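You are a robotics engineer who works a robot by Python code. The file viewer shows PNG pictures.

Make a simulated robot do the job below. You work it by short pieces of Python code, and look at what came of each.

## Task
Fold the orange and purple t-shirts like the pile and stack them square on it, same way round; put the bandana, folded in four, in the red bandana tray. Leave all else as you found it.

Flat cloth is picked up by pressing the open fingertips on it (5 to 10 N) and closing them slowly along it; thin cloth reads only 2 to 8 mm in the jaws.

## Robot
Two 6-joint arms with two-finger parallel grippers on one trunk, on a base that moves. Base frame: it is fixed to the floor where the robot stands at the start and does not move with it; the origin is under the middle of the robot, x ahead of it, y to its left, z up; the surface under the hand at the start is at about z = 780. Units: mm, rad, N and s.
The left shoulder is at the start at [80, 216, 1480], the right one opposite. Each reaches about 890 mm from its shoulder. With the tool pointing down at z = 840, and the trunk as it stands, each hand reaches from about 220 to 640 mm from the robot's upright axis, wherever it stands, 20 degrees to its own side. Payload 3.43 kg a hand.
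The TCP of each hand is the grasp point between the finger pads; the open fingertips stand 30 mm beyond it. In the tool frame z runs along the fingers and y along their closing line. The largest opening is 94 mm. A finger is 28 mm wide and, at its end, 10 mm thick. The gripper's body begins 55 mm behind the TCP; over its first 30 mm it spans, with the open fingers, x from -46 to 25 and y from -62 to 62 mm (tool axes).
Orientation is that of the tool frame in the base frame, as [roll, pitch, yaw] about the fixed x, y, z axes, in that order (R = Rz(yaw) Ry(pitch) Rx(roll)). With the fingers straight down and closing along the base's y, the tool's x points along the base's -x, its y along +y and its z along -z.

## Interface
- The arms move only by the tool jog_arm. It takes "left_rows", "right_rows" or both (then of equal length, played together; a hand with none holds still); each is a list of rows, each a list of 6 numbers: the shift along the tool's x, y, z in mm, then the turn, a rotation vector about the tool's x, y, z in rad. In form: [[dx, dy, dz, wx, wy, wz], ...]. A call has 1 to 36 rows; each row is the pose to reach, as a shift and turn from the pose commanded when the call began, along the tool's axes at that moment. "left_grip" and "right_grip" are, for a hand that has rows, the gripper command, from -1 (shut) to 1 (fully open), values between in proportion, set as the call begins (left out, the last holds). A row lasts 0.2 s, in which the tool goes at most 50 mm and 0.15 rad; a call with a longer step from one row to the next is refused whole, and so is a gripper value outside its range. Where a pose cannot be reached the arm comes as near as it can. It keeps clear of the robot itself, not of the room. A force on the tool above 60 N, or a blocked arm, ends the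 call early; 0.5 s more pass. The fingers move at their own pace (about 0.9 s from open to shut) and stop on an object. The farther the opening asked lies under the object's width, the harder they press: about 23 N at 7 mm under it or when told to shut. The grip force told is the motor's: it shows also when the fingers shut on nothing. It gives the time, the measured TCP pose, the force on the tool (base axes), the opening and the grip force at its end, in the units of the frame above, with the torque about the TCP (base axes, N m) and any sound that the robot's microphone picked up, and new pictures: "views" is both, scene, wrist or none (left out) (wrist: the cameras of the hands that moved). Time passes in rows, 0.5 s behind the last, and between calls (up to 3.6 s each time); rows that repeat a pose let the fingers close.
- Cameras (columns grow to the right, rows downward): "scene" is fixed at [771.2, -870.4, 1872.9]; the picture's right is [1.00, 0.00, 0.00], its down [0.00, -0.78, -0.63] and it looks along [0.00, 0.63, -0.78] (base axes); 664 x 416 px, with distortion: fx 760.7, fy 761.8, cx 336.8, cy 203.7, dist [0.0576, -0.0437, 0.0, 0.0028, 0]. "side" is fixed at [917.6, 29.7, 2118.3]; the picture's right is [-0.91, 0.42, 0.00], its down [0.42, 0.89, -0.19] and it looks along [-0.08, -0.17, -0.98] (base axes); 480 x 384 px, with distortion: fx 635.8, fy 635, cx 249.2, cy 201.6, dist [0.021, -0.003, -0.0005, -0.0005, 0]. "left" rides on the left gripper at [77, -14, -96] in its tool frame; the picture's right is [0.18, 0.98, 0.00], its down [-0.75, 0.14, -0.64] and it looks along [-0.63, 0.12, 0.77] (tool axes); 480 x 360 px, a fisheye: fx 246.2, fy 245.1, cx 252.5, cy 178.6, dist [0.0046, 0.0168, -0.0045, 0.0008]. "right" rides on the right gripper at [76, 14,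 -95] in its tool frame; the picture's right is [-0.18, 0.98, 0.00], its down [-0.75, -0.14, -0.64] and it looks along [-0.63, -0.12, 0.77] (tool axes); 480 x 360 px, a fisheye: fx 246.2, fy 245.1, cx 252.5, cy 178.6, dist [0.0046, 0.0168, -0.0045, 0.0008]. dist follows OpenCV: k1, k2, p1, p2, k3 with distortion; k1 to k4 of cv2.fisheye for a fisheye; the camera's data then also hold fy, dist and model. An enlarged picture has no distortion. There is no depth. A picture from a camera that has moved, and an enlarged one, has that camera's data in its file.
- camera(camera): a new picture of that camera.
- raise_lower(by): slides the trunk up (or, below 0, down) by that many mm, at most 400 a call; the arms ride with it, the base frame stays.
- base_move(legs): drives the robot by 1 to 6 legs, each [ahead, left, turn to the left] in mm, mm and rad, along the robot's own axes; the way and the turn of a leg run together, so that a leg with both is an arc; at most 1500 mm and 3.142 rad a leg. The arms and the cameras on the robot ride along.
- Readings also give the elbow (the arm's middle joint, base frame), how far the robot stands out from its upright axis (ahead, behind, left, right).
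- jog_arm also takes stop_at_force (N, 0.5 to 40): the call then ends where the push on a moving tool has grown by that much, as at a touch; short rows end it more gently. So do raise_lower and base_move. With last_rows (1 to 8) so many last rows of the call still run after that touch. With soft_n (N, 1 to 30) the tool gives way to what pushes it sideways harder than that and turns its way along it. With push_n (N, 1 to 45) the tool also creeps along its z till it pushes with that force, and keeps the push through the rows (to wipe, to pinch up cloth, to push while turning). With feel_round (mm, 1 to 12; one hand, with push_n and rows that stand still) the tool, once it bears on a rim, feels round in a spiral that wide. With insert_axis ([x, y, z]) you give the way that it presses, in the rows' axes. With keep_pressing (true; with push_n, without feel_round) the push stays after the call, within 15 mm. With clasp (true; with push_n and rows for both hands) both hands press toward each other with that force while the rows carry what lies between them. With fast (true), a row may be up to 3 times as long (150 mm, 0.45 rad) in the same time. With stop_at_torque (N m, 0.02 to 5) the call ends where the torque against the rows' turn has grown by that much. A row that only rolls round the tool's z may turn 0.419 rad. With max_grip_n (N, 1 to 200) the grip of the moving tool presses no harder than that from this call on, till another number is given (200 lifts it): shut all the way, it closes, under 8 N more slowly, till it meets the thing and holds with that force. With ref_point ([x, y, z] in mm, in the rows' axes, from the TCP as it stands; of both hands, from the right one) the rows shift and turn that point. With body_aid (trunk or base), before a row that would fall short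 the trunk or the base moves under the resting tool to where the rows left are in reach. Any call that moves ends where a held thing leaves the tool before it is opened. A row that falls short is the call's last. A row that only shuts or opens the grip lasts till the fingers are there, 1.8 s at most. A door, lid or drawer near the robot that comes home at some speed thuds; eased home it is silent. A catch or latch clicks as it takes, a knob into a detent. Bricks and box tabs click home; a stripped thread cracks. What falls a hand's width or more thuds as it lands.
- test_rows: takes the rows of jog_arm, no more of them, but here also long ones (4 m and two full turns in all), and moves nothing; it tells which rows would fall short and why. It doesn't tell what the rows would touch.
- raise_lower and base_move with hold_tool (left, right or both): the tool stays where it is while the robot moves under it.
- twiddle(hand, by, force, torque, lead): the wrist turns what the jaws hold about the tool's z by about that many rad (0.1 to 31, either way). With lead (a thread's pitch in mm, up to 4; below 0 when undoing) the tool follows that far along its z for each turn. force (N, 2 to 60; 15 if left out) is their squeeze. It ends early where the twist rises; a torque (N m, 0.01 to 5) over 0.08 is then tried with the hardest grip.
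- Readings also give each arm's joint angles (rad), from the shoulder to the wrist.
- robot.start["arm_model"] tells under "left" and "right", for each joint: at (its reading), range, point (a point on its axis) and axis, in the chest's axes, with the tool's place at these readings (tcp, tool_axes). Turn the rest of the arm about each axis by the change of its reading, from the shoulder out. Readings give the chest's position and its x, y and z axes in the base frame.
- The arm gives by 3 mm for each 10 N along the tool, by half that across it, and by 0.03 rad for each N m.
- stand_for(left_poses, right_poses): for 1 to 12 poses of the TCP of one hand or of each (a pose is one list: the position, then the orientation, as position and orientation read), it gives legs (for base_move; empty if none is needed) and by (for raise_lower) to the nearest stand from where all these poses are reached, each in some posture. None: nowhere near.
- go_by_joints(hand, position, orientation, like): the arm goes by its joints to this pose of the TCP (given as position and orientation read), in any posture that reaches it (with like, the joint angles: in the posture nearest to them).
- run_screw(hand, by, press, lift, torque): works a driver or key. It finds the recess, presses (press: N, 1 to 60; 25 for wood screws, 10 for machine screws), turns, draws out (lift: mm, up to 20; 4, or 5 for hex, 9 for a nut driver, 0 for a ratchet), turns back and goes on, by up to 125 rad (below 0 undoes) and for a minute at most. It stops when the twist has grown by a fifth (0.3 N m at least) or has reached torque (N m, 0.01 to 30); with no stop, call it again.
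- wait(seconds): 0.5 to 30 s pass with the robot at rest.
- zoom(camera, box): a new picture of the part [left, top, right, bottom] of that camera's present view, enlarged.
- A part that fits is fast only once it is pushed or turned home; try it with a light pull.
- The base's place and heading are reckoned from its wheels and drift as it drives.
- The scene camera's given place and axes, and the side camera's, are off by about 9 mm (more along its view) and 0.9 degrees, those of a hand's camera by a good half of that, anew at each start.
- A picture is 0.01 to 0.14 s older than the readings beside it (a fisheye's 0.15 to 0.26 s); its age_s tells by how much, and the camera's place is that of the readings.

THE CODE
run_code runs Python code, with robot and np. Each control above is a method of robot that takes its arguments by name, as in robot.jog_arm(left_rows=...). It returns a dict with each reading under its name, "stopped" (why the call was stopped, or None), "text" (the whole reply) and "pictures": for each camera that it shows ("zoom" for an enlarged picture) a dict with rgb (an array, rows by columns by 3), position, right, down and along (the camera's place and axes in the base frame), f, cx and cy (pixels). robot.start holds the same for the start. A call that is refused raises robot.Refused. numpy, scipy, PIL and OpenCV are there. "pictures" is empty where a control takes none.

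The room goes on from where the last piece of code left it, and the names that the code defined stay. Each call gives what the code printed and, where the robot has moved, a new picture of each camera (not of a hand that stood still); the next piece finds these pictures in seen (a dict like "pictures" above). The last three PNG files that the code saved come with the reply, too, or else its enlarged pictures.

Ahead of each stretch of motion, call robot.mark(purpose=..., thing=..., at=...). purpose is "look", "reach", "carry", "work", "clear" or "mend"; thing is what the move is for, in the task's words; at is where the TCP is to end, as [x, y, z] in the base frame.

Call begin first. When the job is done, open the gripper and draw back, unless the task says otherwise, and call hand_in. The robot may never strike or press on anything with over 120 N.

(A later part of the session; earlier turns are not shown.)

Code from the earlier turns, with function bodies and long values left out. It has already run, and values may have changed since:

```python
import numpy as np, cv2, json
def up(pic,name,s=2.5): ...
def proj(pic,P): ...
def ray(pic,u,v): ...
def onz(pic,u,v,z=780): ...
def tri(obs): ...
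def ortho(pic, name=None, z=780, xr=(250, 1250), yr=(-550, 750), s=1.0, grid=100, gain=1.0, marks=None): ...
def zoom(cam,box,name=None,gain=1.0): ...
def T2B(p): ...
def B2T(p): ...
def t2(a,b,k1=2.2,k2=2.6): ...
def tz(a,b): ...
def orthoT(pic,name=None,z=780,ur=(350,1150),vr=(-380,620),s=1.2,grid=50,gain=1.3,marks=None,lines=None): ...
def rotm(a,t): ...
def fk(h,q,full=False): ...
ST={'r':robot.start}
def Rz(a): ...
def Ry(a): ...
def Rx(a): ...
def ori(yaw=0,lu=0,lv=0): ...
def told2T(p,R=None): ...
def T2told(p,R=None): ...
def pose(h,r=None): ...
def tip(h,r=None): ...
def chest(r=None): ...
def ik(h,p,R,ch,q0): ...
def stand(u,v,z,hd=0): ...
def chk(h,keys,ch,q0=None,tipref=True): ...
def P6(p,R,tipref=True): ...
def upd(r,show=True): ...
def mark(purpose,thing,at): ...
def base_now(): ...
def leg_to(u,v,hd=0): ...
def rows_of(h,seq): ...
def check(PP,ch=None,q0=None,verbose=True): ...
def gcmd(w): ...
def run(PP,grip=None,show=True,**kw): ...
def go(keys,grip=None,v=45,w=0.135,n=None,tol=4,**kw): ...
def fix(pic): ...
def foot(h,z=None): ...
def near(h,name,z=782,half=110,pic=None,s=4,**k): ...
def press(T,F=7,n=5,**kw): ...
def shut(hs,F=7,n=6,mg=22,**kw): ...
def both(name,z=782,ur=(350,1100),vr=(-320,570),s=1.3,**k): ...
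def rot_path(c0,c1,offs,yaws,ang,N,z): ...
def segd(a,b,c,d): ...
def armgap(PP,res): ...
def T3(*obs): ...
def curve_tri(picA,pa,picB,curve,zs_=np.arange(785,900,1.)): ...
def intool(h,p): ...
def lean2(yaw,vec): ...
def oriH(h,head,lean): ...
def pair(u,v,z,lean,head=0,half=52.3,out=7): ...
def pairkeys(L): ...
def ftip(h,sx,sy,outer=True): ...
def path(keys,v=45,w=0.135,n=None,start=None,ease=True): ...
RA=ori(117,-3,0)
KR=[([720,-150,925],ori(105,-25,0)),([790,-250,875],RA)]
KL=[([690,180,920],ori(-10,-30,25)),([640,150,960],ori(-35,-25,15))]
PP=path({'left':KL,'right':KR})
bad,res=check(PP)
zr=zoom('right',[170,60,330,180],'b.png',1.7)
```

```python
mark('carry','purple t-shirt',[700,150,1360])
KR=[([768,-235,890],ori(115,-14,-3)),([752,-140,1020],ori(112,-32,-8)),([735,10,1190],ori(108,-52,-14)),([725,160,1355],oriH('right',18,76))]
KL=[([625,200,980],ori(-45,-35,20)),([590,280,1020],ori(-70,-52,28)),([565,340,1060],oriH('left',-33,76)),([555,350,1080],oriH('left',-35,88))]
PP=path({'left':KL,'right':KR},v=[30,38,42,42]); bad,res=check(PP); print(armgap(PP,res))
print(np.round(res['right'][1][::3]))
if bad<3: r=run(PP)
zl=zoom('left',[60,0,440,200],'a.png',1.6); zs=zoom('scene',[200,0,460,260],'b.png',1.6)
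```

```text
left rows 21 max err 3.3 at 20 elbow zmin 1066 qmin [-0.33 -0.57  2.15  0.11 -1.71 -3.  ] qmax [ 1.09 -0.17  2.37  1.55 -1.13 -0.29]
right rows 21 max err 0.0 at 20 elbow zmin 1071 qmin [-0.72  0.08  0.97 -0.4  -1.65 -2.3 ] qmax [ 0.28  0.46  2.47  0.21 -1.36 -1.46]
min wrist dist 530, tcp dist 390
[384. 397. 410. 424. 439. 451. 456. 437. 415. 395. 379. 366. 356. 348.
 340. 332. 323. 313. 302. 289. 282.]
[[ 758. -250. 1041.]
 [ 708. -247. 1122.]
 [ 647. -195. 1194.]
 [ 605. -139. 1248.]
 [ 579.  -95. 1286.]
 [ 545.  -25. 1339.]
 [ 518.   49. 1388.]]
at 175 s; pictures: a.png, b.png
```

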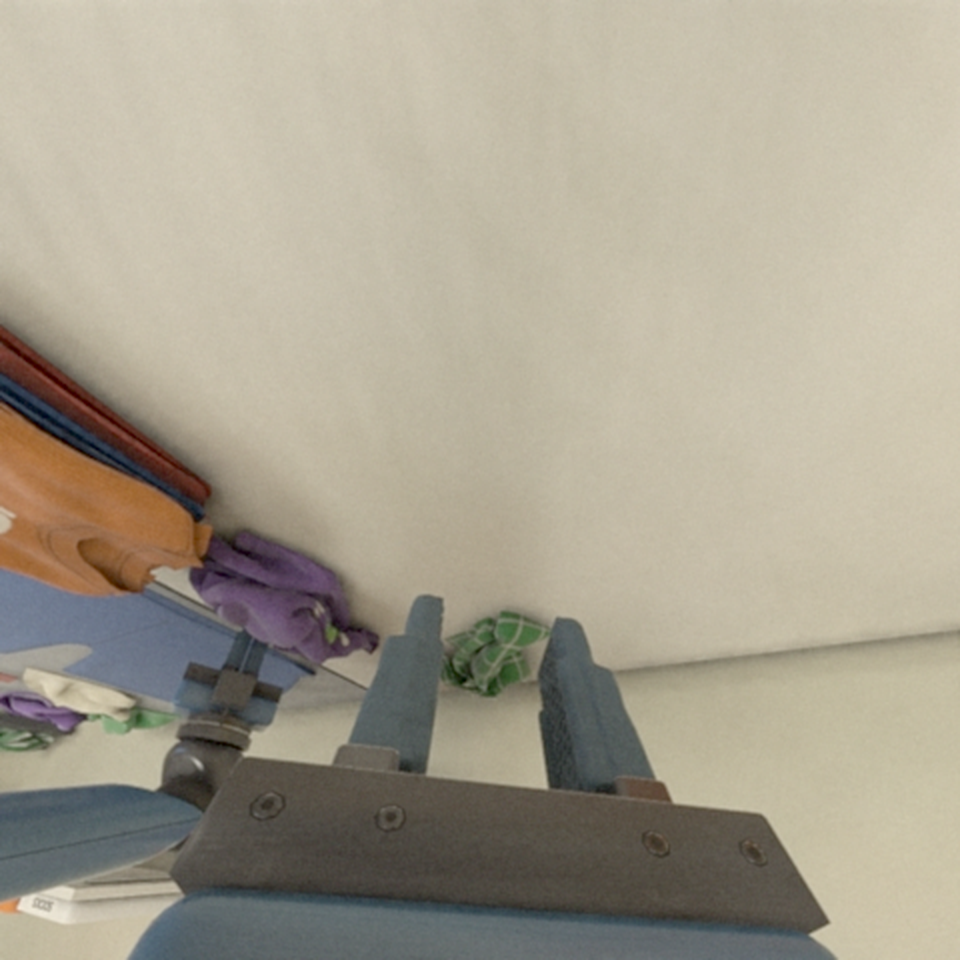

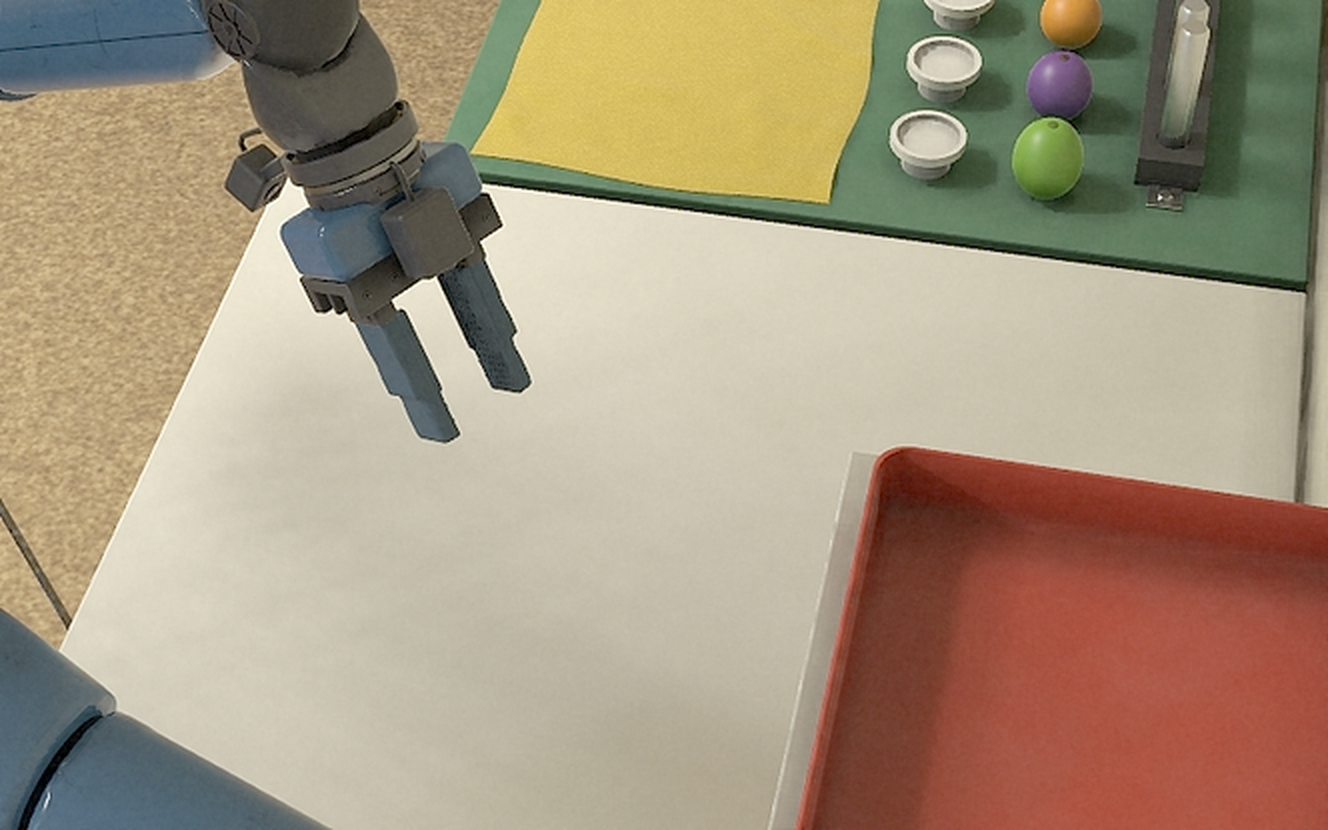

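```python
import inspect
for c in ['scene','side','left','right']:
    seen[c]=robot.camera(camera=c)['pictures'][c]
from PIL import Image
Image.fromarray(seen['scene']['rgb']).resize((1328,832),Image.LANCZOS).save('s.png')
Image.fromarray(seen['side']['rgb']).resize((960,768),Image.LANCZOS).save('d.png')
print(tip('left'),tip('right'),base_now())
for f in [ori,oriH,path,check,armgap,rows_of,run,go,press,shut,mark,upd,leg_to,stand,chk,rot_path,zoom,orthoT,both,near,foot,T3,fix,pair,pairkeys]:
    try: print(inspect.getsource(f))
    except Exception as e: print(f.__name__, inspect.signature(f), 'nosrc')
```

```text
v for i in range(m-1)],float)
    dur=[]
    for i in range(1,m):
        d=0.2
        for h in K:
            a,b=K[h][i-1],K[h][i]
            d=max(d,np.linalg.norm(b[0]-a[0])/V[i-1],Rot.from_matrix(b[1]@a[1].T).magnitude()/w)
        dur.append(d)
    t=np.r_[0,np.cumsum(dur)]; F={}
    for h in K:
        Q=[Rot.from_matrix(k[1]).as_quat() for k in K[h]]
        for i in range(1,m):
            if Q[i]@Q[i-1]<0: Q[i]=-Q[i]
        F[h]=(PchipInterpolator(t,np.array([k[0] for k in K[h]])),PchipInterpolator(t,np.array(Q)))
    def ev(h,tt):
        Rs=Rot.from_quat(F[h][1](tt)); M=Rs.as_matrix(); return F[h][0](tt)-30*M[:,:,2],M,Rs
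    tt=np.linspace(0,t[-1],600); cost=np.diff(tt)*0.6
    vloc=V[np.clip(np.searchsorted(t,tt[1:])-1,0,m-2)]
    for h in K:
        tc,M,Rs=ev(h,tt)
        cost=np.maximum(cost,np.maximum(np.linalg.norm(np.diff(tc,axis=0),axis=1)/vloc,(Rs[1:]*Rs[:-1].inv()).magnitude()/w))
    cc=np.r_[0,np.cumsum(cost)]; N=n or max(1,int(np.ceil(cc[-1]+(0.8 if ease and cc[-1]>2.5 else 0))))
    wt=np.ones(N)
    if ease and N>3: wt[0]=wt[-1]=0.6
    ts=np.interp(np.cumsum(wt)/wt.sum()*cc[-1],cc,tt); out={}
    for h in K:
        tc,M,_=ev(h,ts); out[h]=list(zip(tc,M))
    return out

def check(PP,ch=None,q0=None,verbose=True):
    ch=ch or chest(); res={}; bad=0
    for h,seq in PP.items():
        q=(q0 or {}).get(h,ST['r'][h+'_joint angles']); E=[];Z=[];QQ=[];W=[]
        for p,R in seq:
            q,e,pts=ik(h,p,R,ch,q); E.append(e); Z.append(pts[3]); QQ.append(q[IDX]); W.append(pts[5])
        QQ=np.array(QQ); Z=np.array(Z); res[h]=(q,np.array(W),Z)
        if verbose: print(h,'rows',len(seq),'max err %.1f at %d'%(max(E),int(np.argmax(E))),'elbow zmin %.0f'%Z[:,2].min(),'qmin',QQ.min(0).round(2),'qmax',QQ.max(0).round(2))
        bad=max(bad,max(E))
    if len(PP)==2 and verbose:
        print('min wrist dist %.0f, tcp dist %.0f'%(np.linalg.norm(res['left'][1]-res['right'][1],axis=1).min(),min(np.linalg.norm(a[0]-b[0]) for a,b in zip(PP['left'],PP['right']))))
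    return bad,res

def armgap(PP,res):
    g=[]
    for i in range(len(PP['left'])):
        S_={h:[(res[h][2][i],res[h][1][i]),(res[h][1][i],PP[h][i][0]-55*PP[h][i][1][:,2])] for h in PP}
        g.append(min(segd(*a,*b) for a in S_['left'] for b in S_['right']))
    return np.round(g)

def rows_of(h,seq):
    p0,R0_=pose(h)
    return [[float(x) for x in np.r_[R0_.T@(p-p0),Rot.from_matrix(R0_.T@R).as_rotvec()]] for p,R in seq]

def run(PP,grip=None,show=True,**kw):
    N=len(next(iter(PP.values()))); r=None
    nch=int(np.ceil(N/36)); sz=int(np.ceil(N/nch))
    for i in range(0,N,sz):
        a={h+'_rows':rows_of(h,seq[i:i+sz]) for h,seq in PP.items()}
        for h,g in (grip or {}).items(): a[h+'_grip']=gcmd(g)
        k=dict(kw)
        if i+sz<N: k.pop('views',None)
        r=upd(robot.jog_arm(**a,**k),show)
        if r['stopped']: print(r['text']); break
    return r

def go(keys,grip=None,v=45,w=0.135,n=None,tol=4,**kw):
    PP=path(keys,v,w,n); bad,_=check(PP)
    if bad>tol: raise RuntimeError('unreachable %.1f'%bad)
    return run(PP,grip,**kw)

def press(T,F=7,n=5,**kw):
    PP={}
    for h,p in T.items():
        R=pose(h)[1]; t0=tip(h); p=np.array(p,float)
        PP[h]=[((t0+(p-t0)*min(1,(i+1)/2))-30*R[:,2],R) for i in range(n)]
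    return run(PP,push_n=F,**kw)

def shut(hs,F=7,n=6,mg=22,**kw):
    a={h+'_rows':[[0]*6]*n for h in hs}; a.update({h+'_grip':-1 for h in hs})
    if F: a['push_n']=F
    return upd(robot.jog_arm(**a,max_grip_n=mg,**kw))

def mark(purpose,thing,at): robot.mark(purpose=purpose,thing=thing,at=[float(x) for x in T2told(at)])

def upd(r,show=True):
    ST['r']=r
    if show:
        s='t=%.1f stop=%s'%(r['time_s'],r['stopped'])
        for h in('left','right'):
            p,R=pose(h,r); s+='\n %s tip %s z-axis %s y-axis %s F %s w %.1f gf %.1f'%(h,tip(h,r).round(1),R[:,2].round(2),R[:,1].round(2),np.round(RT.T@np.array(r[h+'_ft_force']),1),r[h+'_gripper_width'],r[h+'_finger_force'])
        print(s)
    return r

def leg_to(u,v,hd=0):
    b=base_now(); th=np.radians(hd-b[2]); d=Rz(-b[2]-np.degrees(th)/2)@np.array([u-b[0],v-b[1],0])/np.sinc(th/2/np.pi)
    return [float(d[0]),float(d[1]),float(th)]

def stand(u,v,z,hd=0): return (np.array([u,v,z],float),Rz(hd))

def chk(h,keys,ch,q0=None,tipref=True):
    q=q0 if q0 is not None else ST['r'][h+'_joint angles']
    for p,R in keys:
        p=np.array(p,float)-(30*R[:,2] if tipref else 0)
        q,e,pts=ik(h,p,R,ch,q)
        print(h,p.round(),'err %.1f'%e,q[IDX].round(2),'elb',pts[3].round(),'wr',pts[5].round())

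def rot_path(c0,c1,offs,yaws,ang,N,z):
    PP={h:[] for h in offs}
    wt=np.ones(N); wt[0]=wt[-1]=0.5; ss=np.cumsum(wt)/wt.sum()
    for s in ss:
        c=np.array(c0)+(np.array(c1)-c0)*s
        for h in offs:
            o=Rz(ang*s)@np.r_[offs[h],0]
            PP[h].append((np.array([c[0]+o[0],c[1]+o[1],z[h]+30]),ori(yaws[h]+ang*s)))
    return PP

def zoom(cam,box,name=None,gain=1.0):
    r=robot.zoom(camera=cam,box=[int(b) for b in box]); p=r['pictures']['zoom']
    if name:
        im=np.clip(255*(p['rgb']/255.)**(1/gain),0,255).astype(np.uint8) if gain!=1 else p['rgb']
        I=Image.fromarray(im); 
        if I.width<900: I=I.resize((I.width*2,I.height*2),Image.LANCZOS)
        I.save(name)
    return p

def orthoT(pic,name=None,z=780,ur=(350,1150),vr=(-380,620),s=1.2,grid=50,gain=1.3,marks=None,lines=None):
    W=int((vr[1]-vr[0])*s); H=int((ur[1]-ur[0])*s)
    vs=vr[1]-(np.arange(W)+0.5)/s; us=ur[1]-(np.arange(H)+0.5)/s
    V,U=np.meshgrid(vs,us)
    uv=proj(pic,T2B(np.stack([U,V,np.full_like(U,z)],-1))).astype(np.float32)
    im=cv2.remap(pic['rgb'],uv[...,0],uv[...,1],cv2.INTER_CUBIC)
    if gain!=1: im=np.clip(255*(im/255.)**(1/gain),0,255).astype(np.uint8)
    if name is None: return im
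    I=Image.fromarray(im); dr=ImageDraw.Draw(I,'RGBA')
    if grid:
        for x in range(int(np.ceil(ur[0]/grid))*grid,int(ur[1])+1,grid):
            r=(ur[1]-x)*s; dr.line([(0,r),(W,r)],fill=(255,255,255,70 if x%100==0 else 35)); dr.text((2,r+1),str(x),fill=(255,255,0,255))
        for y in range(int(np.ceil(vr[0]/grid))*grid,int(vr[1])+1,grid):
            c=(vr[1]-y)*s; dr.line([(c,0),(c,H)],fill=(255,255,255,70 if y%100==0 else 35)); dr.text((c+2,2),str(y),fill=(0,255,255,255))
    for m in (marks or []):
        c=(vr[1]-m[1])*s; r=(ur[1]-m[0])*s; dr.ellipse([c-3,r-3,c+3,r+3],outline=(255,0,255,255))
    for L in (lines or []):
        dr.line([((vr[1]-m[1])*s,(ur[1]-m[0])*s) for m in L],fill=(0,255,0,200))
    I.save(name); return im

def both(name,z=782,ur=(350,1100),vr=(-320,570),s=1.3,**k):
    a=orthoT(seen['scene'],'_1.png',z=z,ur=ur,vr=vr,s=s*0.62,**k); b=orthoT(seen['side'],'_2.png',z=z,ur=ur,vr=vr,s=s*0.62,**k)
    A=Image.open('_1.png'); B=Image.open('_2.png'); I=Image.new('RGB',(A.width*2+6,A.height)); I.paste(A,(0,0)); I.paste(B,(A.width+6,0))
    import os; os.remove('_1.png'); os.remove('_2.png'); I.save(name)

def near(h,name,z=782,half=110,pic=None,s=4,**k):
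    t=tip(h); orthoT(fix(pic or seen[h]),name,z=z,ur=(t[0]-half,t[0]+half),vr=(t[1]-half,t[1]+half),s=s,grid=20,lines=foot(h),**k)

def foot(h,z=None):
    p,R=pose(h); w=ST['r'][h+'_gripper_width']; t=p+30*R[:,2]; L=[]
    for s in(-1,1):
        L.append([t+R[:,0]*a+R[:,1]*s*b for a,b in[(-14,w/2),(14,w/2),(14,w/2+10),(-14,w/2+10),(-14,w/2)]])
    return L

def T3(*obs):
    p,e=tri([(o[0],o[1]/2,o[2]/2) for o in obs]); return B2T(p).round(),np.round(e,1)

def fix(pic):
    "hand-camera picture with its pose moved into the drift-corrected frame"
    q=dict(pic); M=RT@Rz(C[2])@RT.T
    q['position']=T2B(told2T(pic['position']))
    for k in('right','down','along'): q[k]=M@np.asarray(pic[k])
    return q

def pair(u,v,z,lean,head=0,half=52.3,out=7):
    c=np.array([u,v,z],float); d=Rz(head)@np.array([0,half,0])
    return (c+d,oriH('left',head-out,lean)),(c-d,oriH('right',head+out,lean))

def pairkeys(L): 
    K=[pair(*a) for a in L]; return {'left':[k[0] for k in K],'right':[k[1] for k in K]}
at 175 s; pictures: s.png, d.png
```

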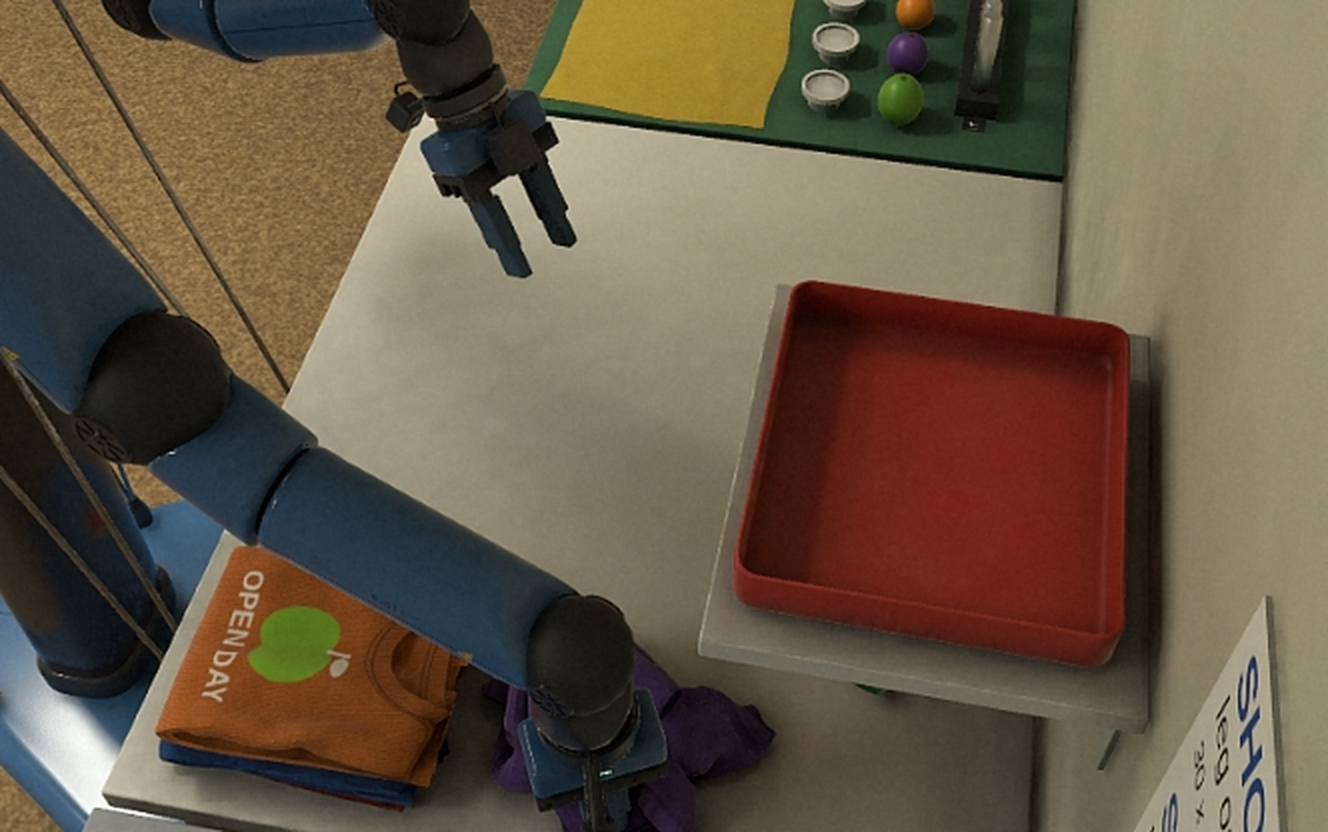

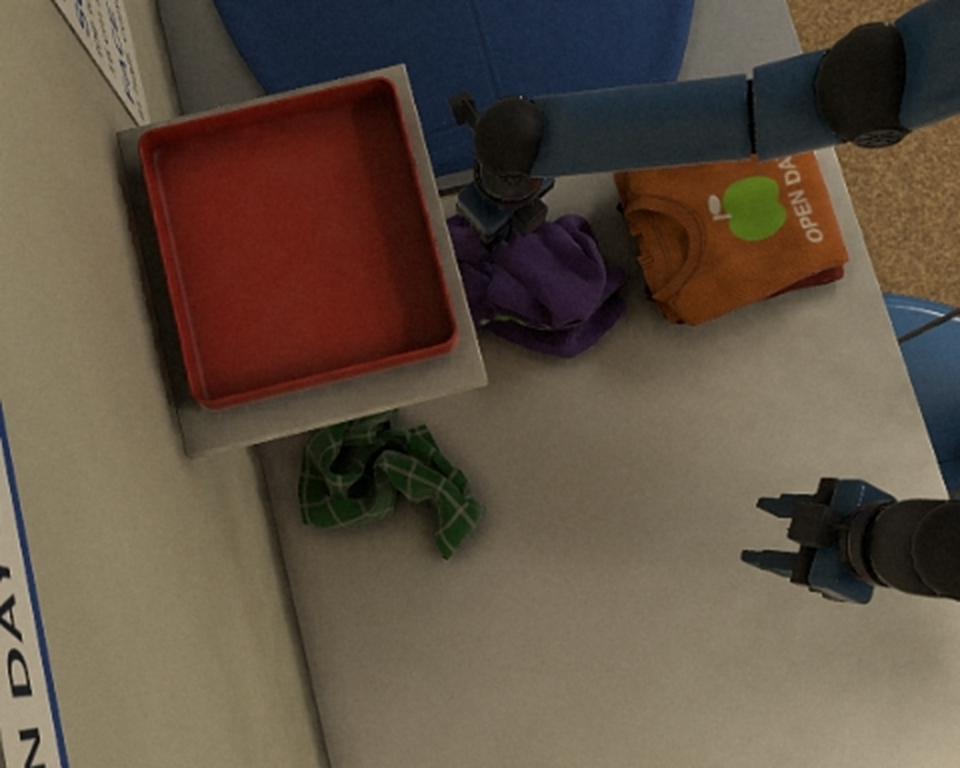

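```python
print(tip('left'),tip('right'),base_now(),chest()[0])
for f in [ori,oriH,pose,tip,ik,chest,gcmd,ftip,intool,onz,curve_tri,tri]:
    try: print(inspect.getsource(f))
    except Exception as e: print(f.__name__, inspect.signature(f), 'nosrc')
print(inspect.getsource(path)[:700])
KR=[([768,-235,890],ori(115,-14,-3)),([752,-140,1020],ori(112,-32,-8)),([735,10,1190],ori(108,-52,-14)),([725,160,1355],oriH('right',18,76))]
print(ST['r']['left_joint angles'],ST['r']['right_joint angles'])
```

```text
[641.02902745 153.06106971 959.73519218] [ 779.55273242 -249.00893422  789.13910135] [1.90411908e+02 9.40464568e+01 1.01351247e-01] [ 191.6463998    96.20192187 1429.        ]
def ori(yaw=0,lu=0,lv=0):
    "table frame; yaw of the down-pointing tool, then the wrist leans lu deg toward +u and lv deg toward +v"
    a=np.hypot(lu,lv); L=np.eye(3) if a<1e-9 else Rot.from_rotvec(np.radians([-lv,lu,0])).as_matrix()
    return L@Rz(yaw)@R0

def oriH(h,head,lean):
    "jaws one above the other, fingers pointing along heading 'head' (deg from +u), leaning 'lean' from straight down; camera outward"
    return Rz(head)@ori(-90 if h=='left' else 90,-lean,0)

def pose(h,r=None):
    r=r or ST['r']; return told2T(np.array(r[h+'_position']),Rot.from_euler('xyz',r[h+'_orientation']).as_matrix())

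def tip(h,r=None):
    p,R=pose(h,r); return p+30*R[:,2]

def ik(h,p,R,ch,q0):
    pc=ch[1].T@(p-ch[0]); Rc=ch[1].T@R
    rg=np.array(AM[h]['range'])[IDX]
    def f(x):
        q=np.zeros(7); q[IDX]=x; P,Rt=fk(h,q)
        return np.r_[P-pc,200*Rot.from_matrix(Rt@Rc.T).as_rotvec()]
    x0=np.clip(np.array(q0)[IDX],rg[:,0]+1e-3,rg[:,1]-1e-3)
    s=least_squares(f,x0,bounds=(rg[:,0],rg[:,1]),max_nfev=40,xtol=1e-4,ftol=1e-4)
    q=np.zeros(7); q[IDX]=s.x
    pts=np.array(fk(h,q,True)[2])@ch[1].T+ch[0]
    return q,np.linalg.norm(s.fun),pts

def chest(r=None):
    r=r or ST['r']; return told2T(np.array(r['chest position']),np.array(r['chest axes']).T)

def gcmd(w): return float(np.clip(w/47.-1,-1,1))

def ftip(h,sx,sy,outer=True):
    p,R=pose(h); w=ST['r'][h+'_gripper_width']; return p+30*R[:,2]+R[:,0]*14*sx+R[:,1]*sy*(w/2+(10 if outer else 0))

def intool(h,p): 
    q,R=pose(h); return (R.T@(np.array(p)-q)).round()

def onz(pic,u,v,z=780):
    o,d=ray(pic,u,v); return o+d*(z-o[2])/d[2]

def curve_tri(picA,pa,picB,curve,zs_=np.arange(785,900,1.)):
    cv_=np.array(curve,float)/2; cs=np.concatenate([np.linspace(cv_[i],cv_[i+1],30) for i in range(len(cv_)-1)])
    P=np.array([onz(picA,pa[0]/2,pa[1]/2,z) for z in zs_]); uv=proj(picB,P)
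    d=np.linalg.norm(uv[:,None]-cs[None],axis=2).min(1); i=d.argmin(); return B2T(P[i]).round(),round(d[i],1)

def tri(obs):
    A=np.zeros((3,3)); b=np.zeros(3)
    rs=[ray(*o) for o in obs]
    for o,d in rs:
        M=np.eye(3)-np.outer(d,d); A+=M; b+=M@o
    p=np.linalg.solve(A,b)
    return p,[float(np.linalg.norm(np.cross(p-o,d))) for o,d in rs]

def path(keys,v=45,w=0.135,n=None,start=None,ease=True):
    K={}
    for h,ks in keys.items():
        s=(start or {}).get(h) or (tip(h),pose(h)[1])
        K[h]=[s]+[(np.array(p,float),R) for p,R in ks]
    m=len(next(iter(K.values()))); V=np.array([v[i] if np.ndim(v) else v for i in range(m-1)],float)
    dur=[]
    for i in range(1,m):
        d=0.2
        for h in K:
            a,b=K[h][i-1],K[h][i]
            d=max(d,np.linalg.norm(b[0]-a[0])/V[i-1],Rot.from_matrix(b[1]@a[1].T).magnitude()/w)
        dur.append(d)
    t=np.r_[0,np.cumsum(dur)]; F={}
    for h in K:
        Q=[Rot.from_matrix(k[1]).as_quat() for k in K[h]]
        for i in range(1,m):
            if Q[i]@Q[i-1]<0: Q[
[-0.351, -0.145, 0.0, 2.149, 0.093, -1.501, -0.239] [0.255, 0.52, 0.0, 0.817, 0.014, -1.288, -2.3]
at 175 s; pictures: none, as the robot has not moved
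```

```python
KL=[([625,215,985],ori(-45,-35,15)),([605,280,1020],ori(-62,-50,18)),([590,330,1055],ori(-80,-62,22)),([585,350,1080],oriH('left',-25,78))]
PP=path({'right':KR,'left':KL},v=[30,38,42,42]); bad,res=check(PP); print(bad,armgap(PP,res))
if bad<3:
    mark('work','purple t-shirt',[725,160,1355])
    r=run(PP)
    r=upd(robot.wait(seconds=0.5))
```

```text
right rows 19 max err 0.0 at 18 elbow zmin 1071 qmin [-0.72  0.08  0.97 -0.4  -1.65 -2.3 ] qmax [ 0.28  0.46  2.47  0.21 -1.35 -1.46]
left rows 19 max err 0.0 at 2 elbow zmin 1066 qmin [-0.32 -0.59  2.18  0.1  -1.48 -2.88] qmax [ 0.91 -0.18  2.43  1.31 -1.08 -0.29]
min wrist dist 475, tcp dist 372
6.6492584154186575e-06 [387. 402. 417. 431. 444. 452. 457. 452. 441. 428. 413. 397. 383. 369.
 354. 338. 322. 308. 300.]
t=177.7 stop=None
 left tip [ 603.5  289.1 1026.4] z-axis [ 0.77 -0.28 -0.57] y-axis [0.62 0.53 0.58] F [ 0.9 -3.3  0.4] w 40.0 gf 0.0
 right tip [ 745.2  -86.5 1077.8] z-axis [ 0.63  0.16 -0.76] y-axis [-0.71 -0.29 -0.64] F [0.9 0.2 0.5] w 2.9 gf 22.8
t=178.5 stop=None
 left tip [ 603.3  289.  1026.4] z-axis [ 0.77 -0.28 -0.57] y-axis [0.62 0.53 0.58] F [ 1.  -3.4  0.4] w 40.0 gf 0.0
 right tip [ 745.1  -86.7 1077. ] z-axis [ 0.63  0.16 -0.76] y-axis [-0.7  -0.29 -0.65] F [ 0.  -1.3  1.9] w 2.9 gf 23.1
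at 179 s; pictures: scene, right, left, side
```

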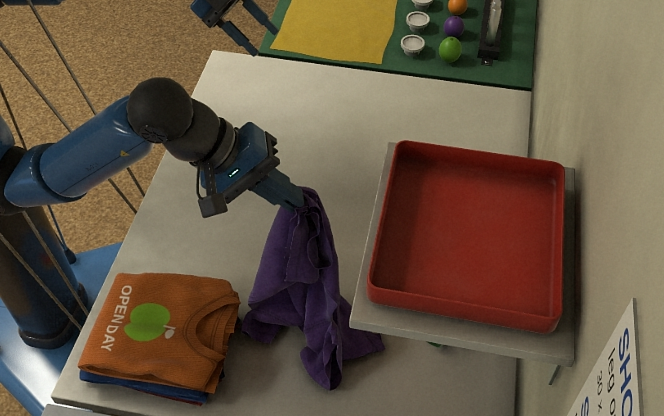

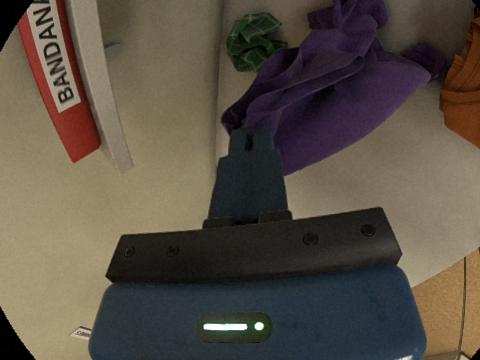

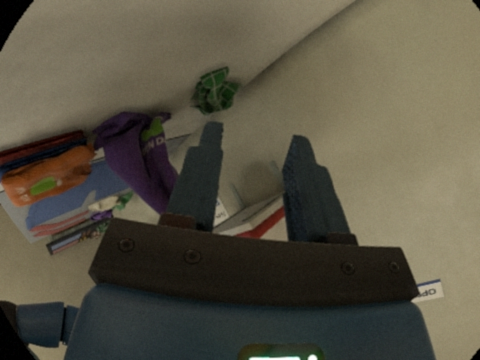

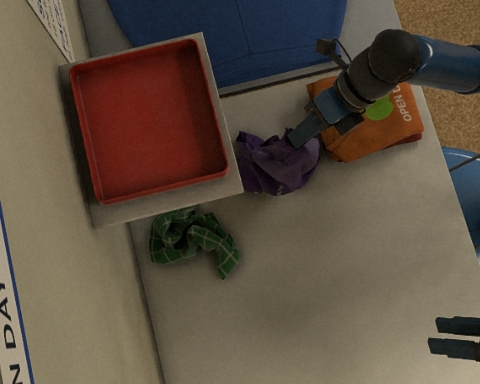

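```python
print(r['text'][:1500])
zoom('scene',[220,150,400,400],'a.png',1.4)
zoom('right',[180,0,460,210],'b.png',1.5)
zoom('left',[60,80,240,230],'c.png',1.5)
```

```text
time_s: 178.5
left_position: [612.5, 187.9, 1043.4]
left_orientation: [2.342, 0.62, 1.56]
left_ft_force: [0.4, -3.5, 0.4]
left_mean force: [0.44, -3.42, 0.37]
left_wrist_torque: [0.17, -0.24, 0.28]
left_gripper_width: 40.0
left_finger_force: 0.0
left_joint angles: [0.286, -0.555, 0.0, 2.426, 0.581, -1.082, -1.478]
left_elbow: [154.0, 240.0, 1102.0]
right_position: [686.7, -220.9, 1099.7]
right_orientation: [-2.433, -0.072, -1.415]
right_ft_force: [-0.2, -1.3, 1.9]
right_mean force: [0.91, 0.63, 1.32]
right_wrist_torque: [-0.02, 0.3, -0.01]
right_gripper_width: 2.9
right_finger_force: 23.1
right_joint angles: [0.014, 0.073, 0.0, 2.231, 0.173, -1.609, -1.878]
right_elbow: [297.0, -180.0, 1070.0]
trunk travel left (down, up): [-761.0, 79.0]
robot x, y, heading: [192.8, 57.5, -0.178]
stands out: [560.0, 400.0, 370.0, 370.0]
chest position: [195.3, 58.5, 1429.0]
chest axes: [[0.9837, -0.1797, -0.0002], [0.1797, 0.9837, 0.0001], [0.0002, -0.0002, 1.0]]
at 179 s; pictures: a.png, b.png, c.png
```

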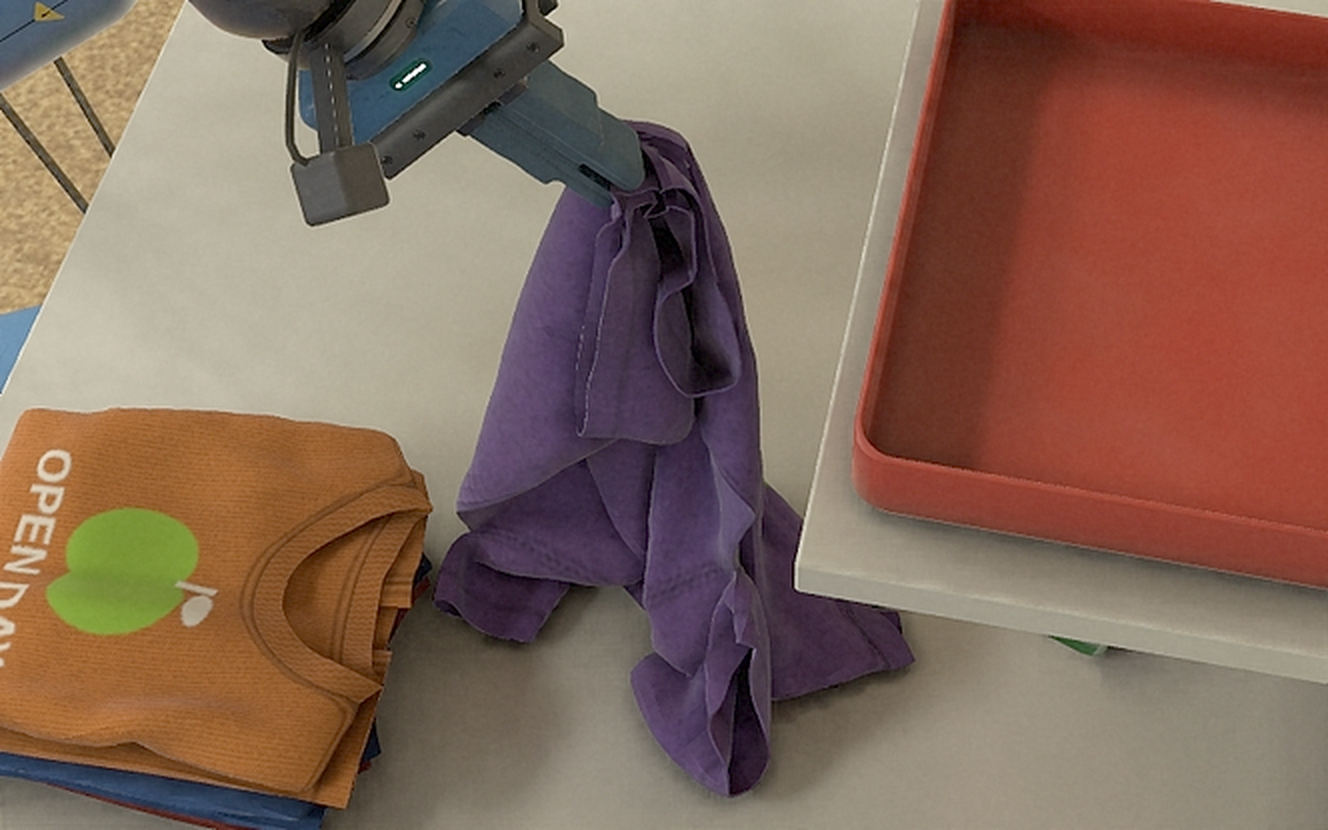

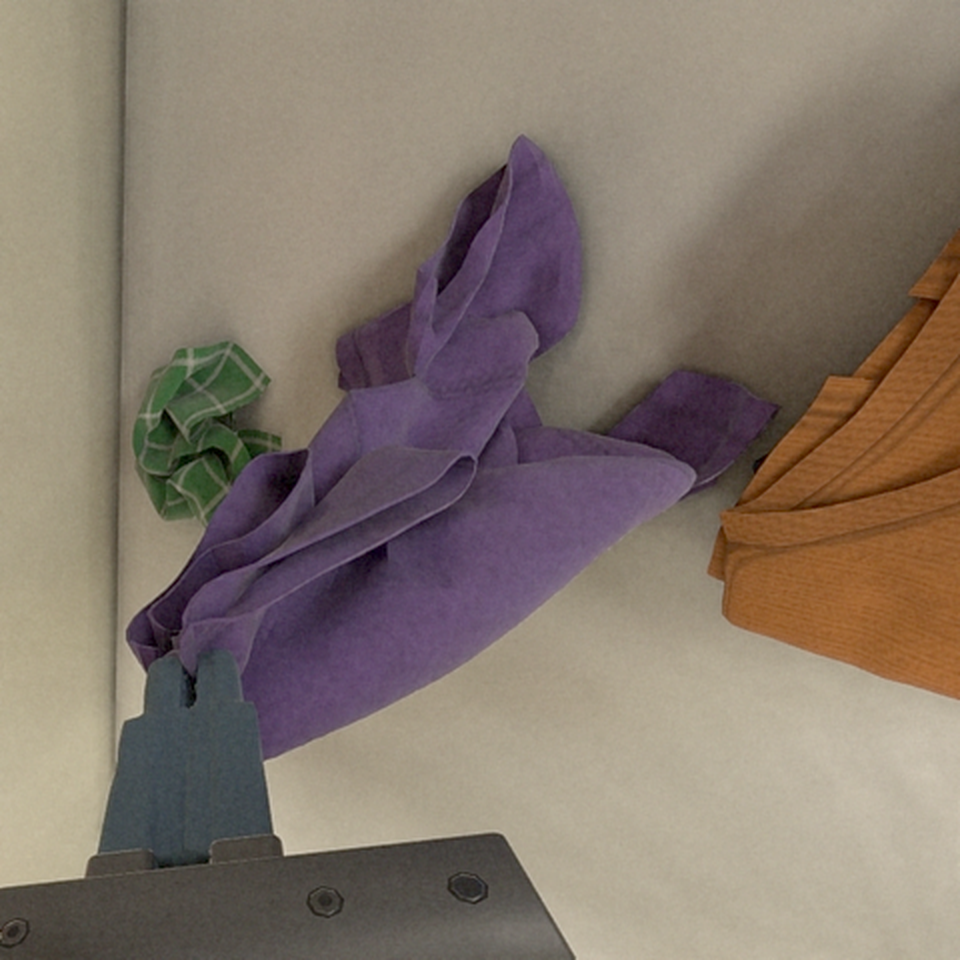

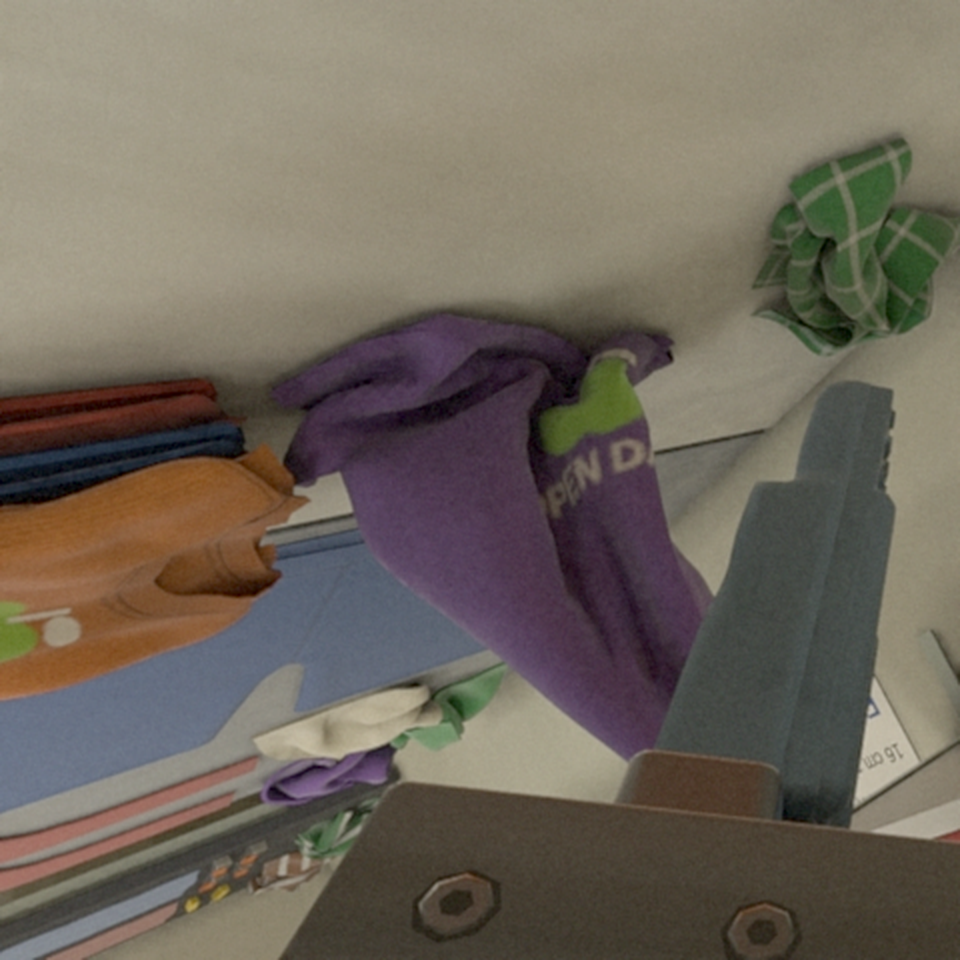

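```python
sa=zoom('scene',[265,175,355,275],'a.png',1.6)
ra=fix(zoom('right',[210,60,330,160],'b.png',1.6))
da=zoom('side',[230,110,330,205],'c.png',1.6)
```

```text
at 179 s; pictures: a.png, b.png, c.png
```

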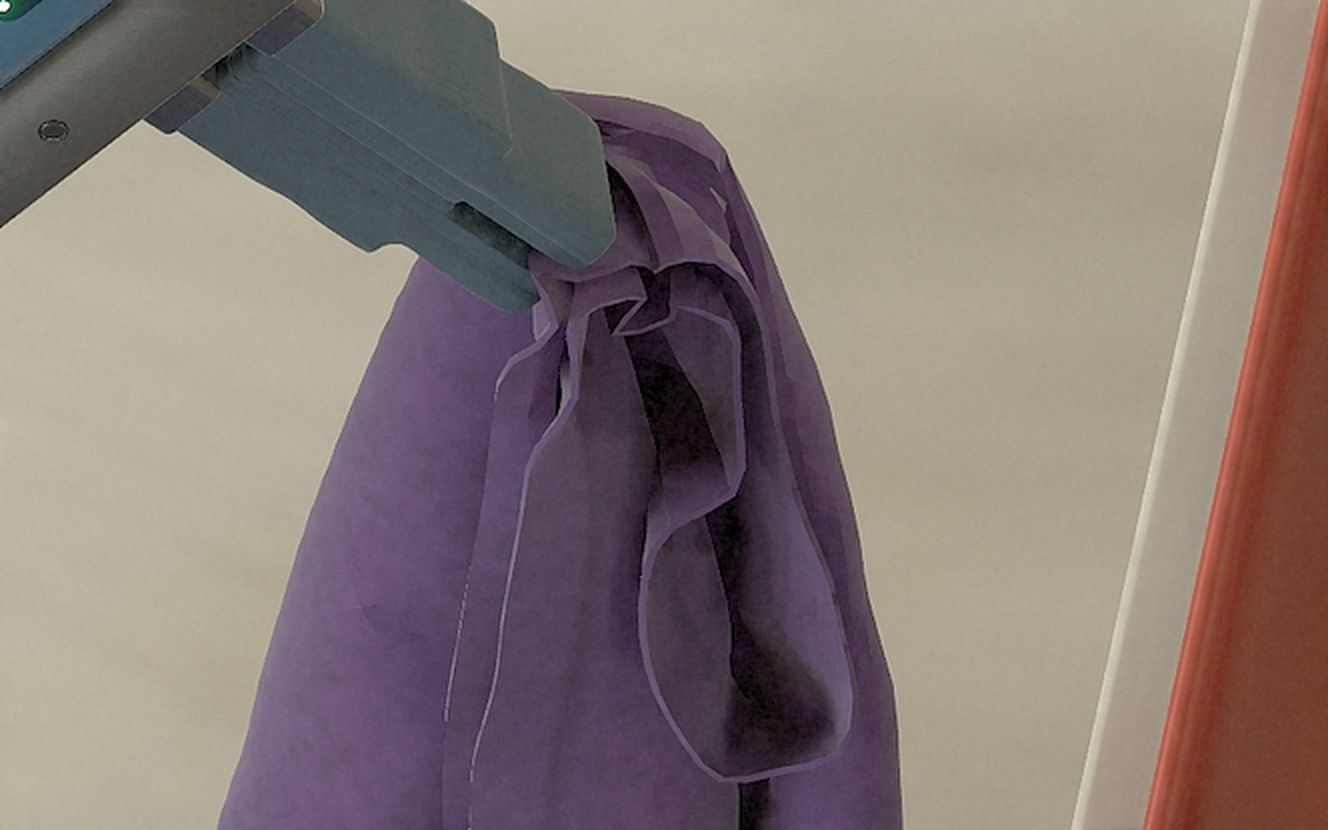

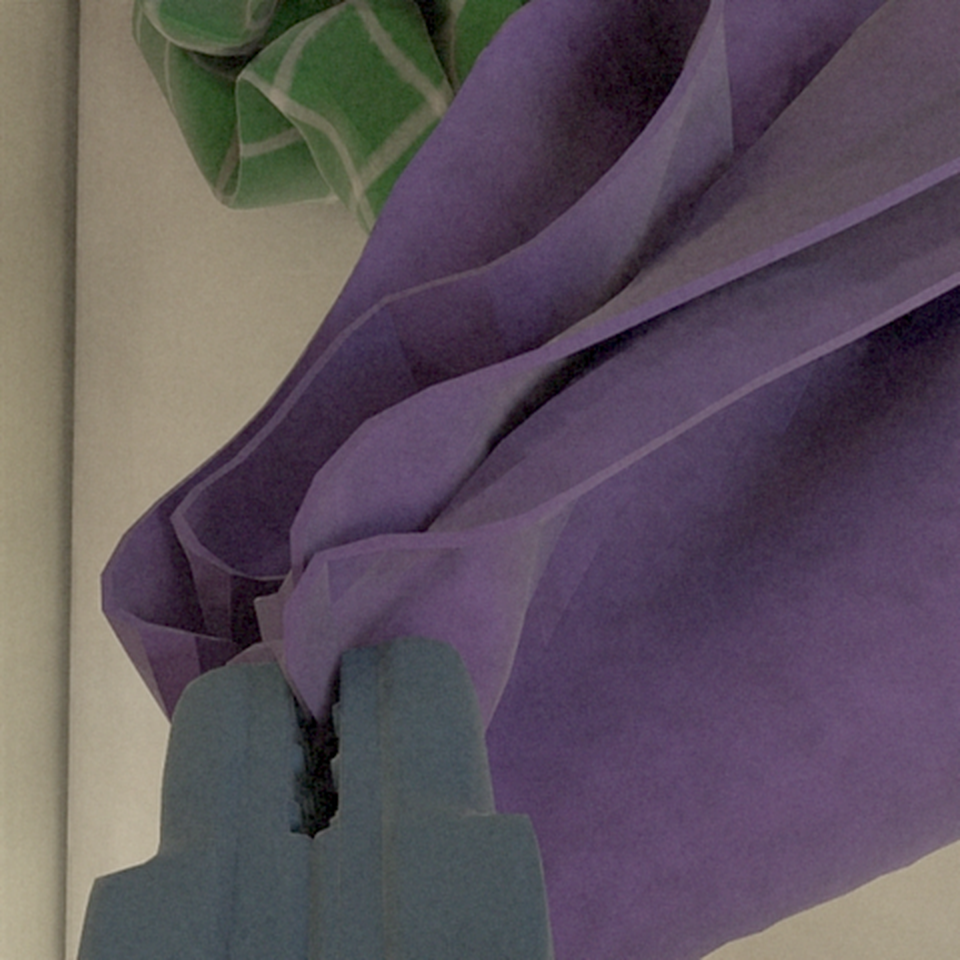

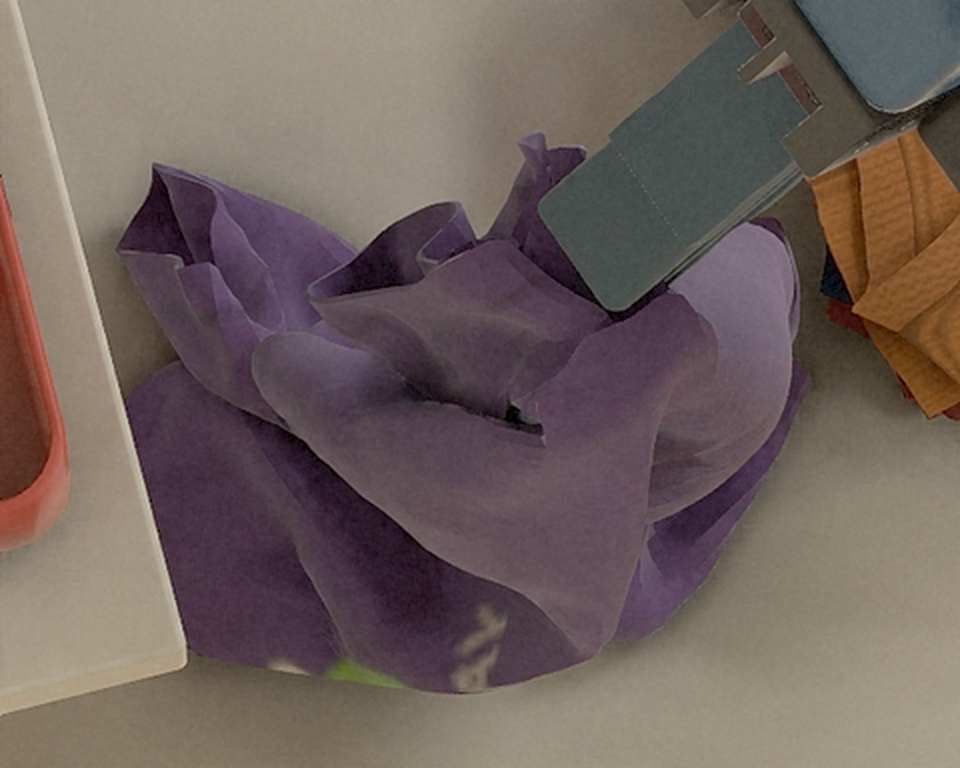

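```python
sa=zoom('scene',[255,180,375,320],'a.png',1.6)
ra=fix(zoom('right',[215,50,385,160],'b.png',1.6))
print(sa['rgb'].shape,ra['rgb'].shape)
```

```text
(415, 664, 3) (480, 480, 3)
at 179 s; pictures: a.png, b.png
```

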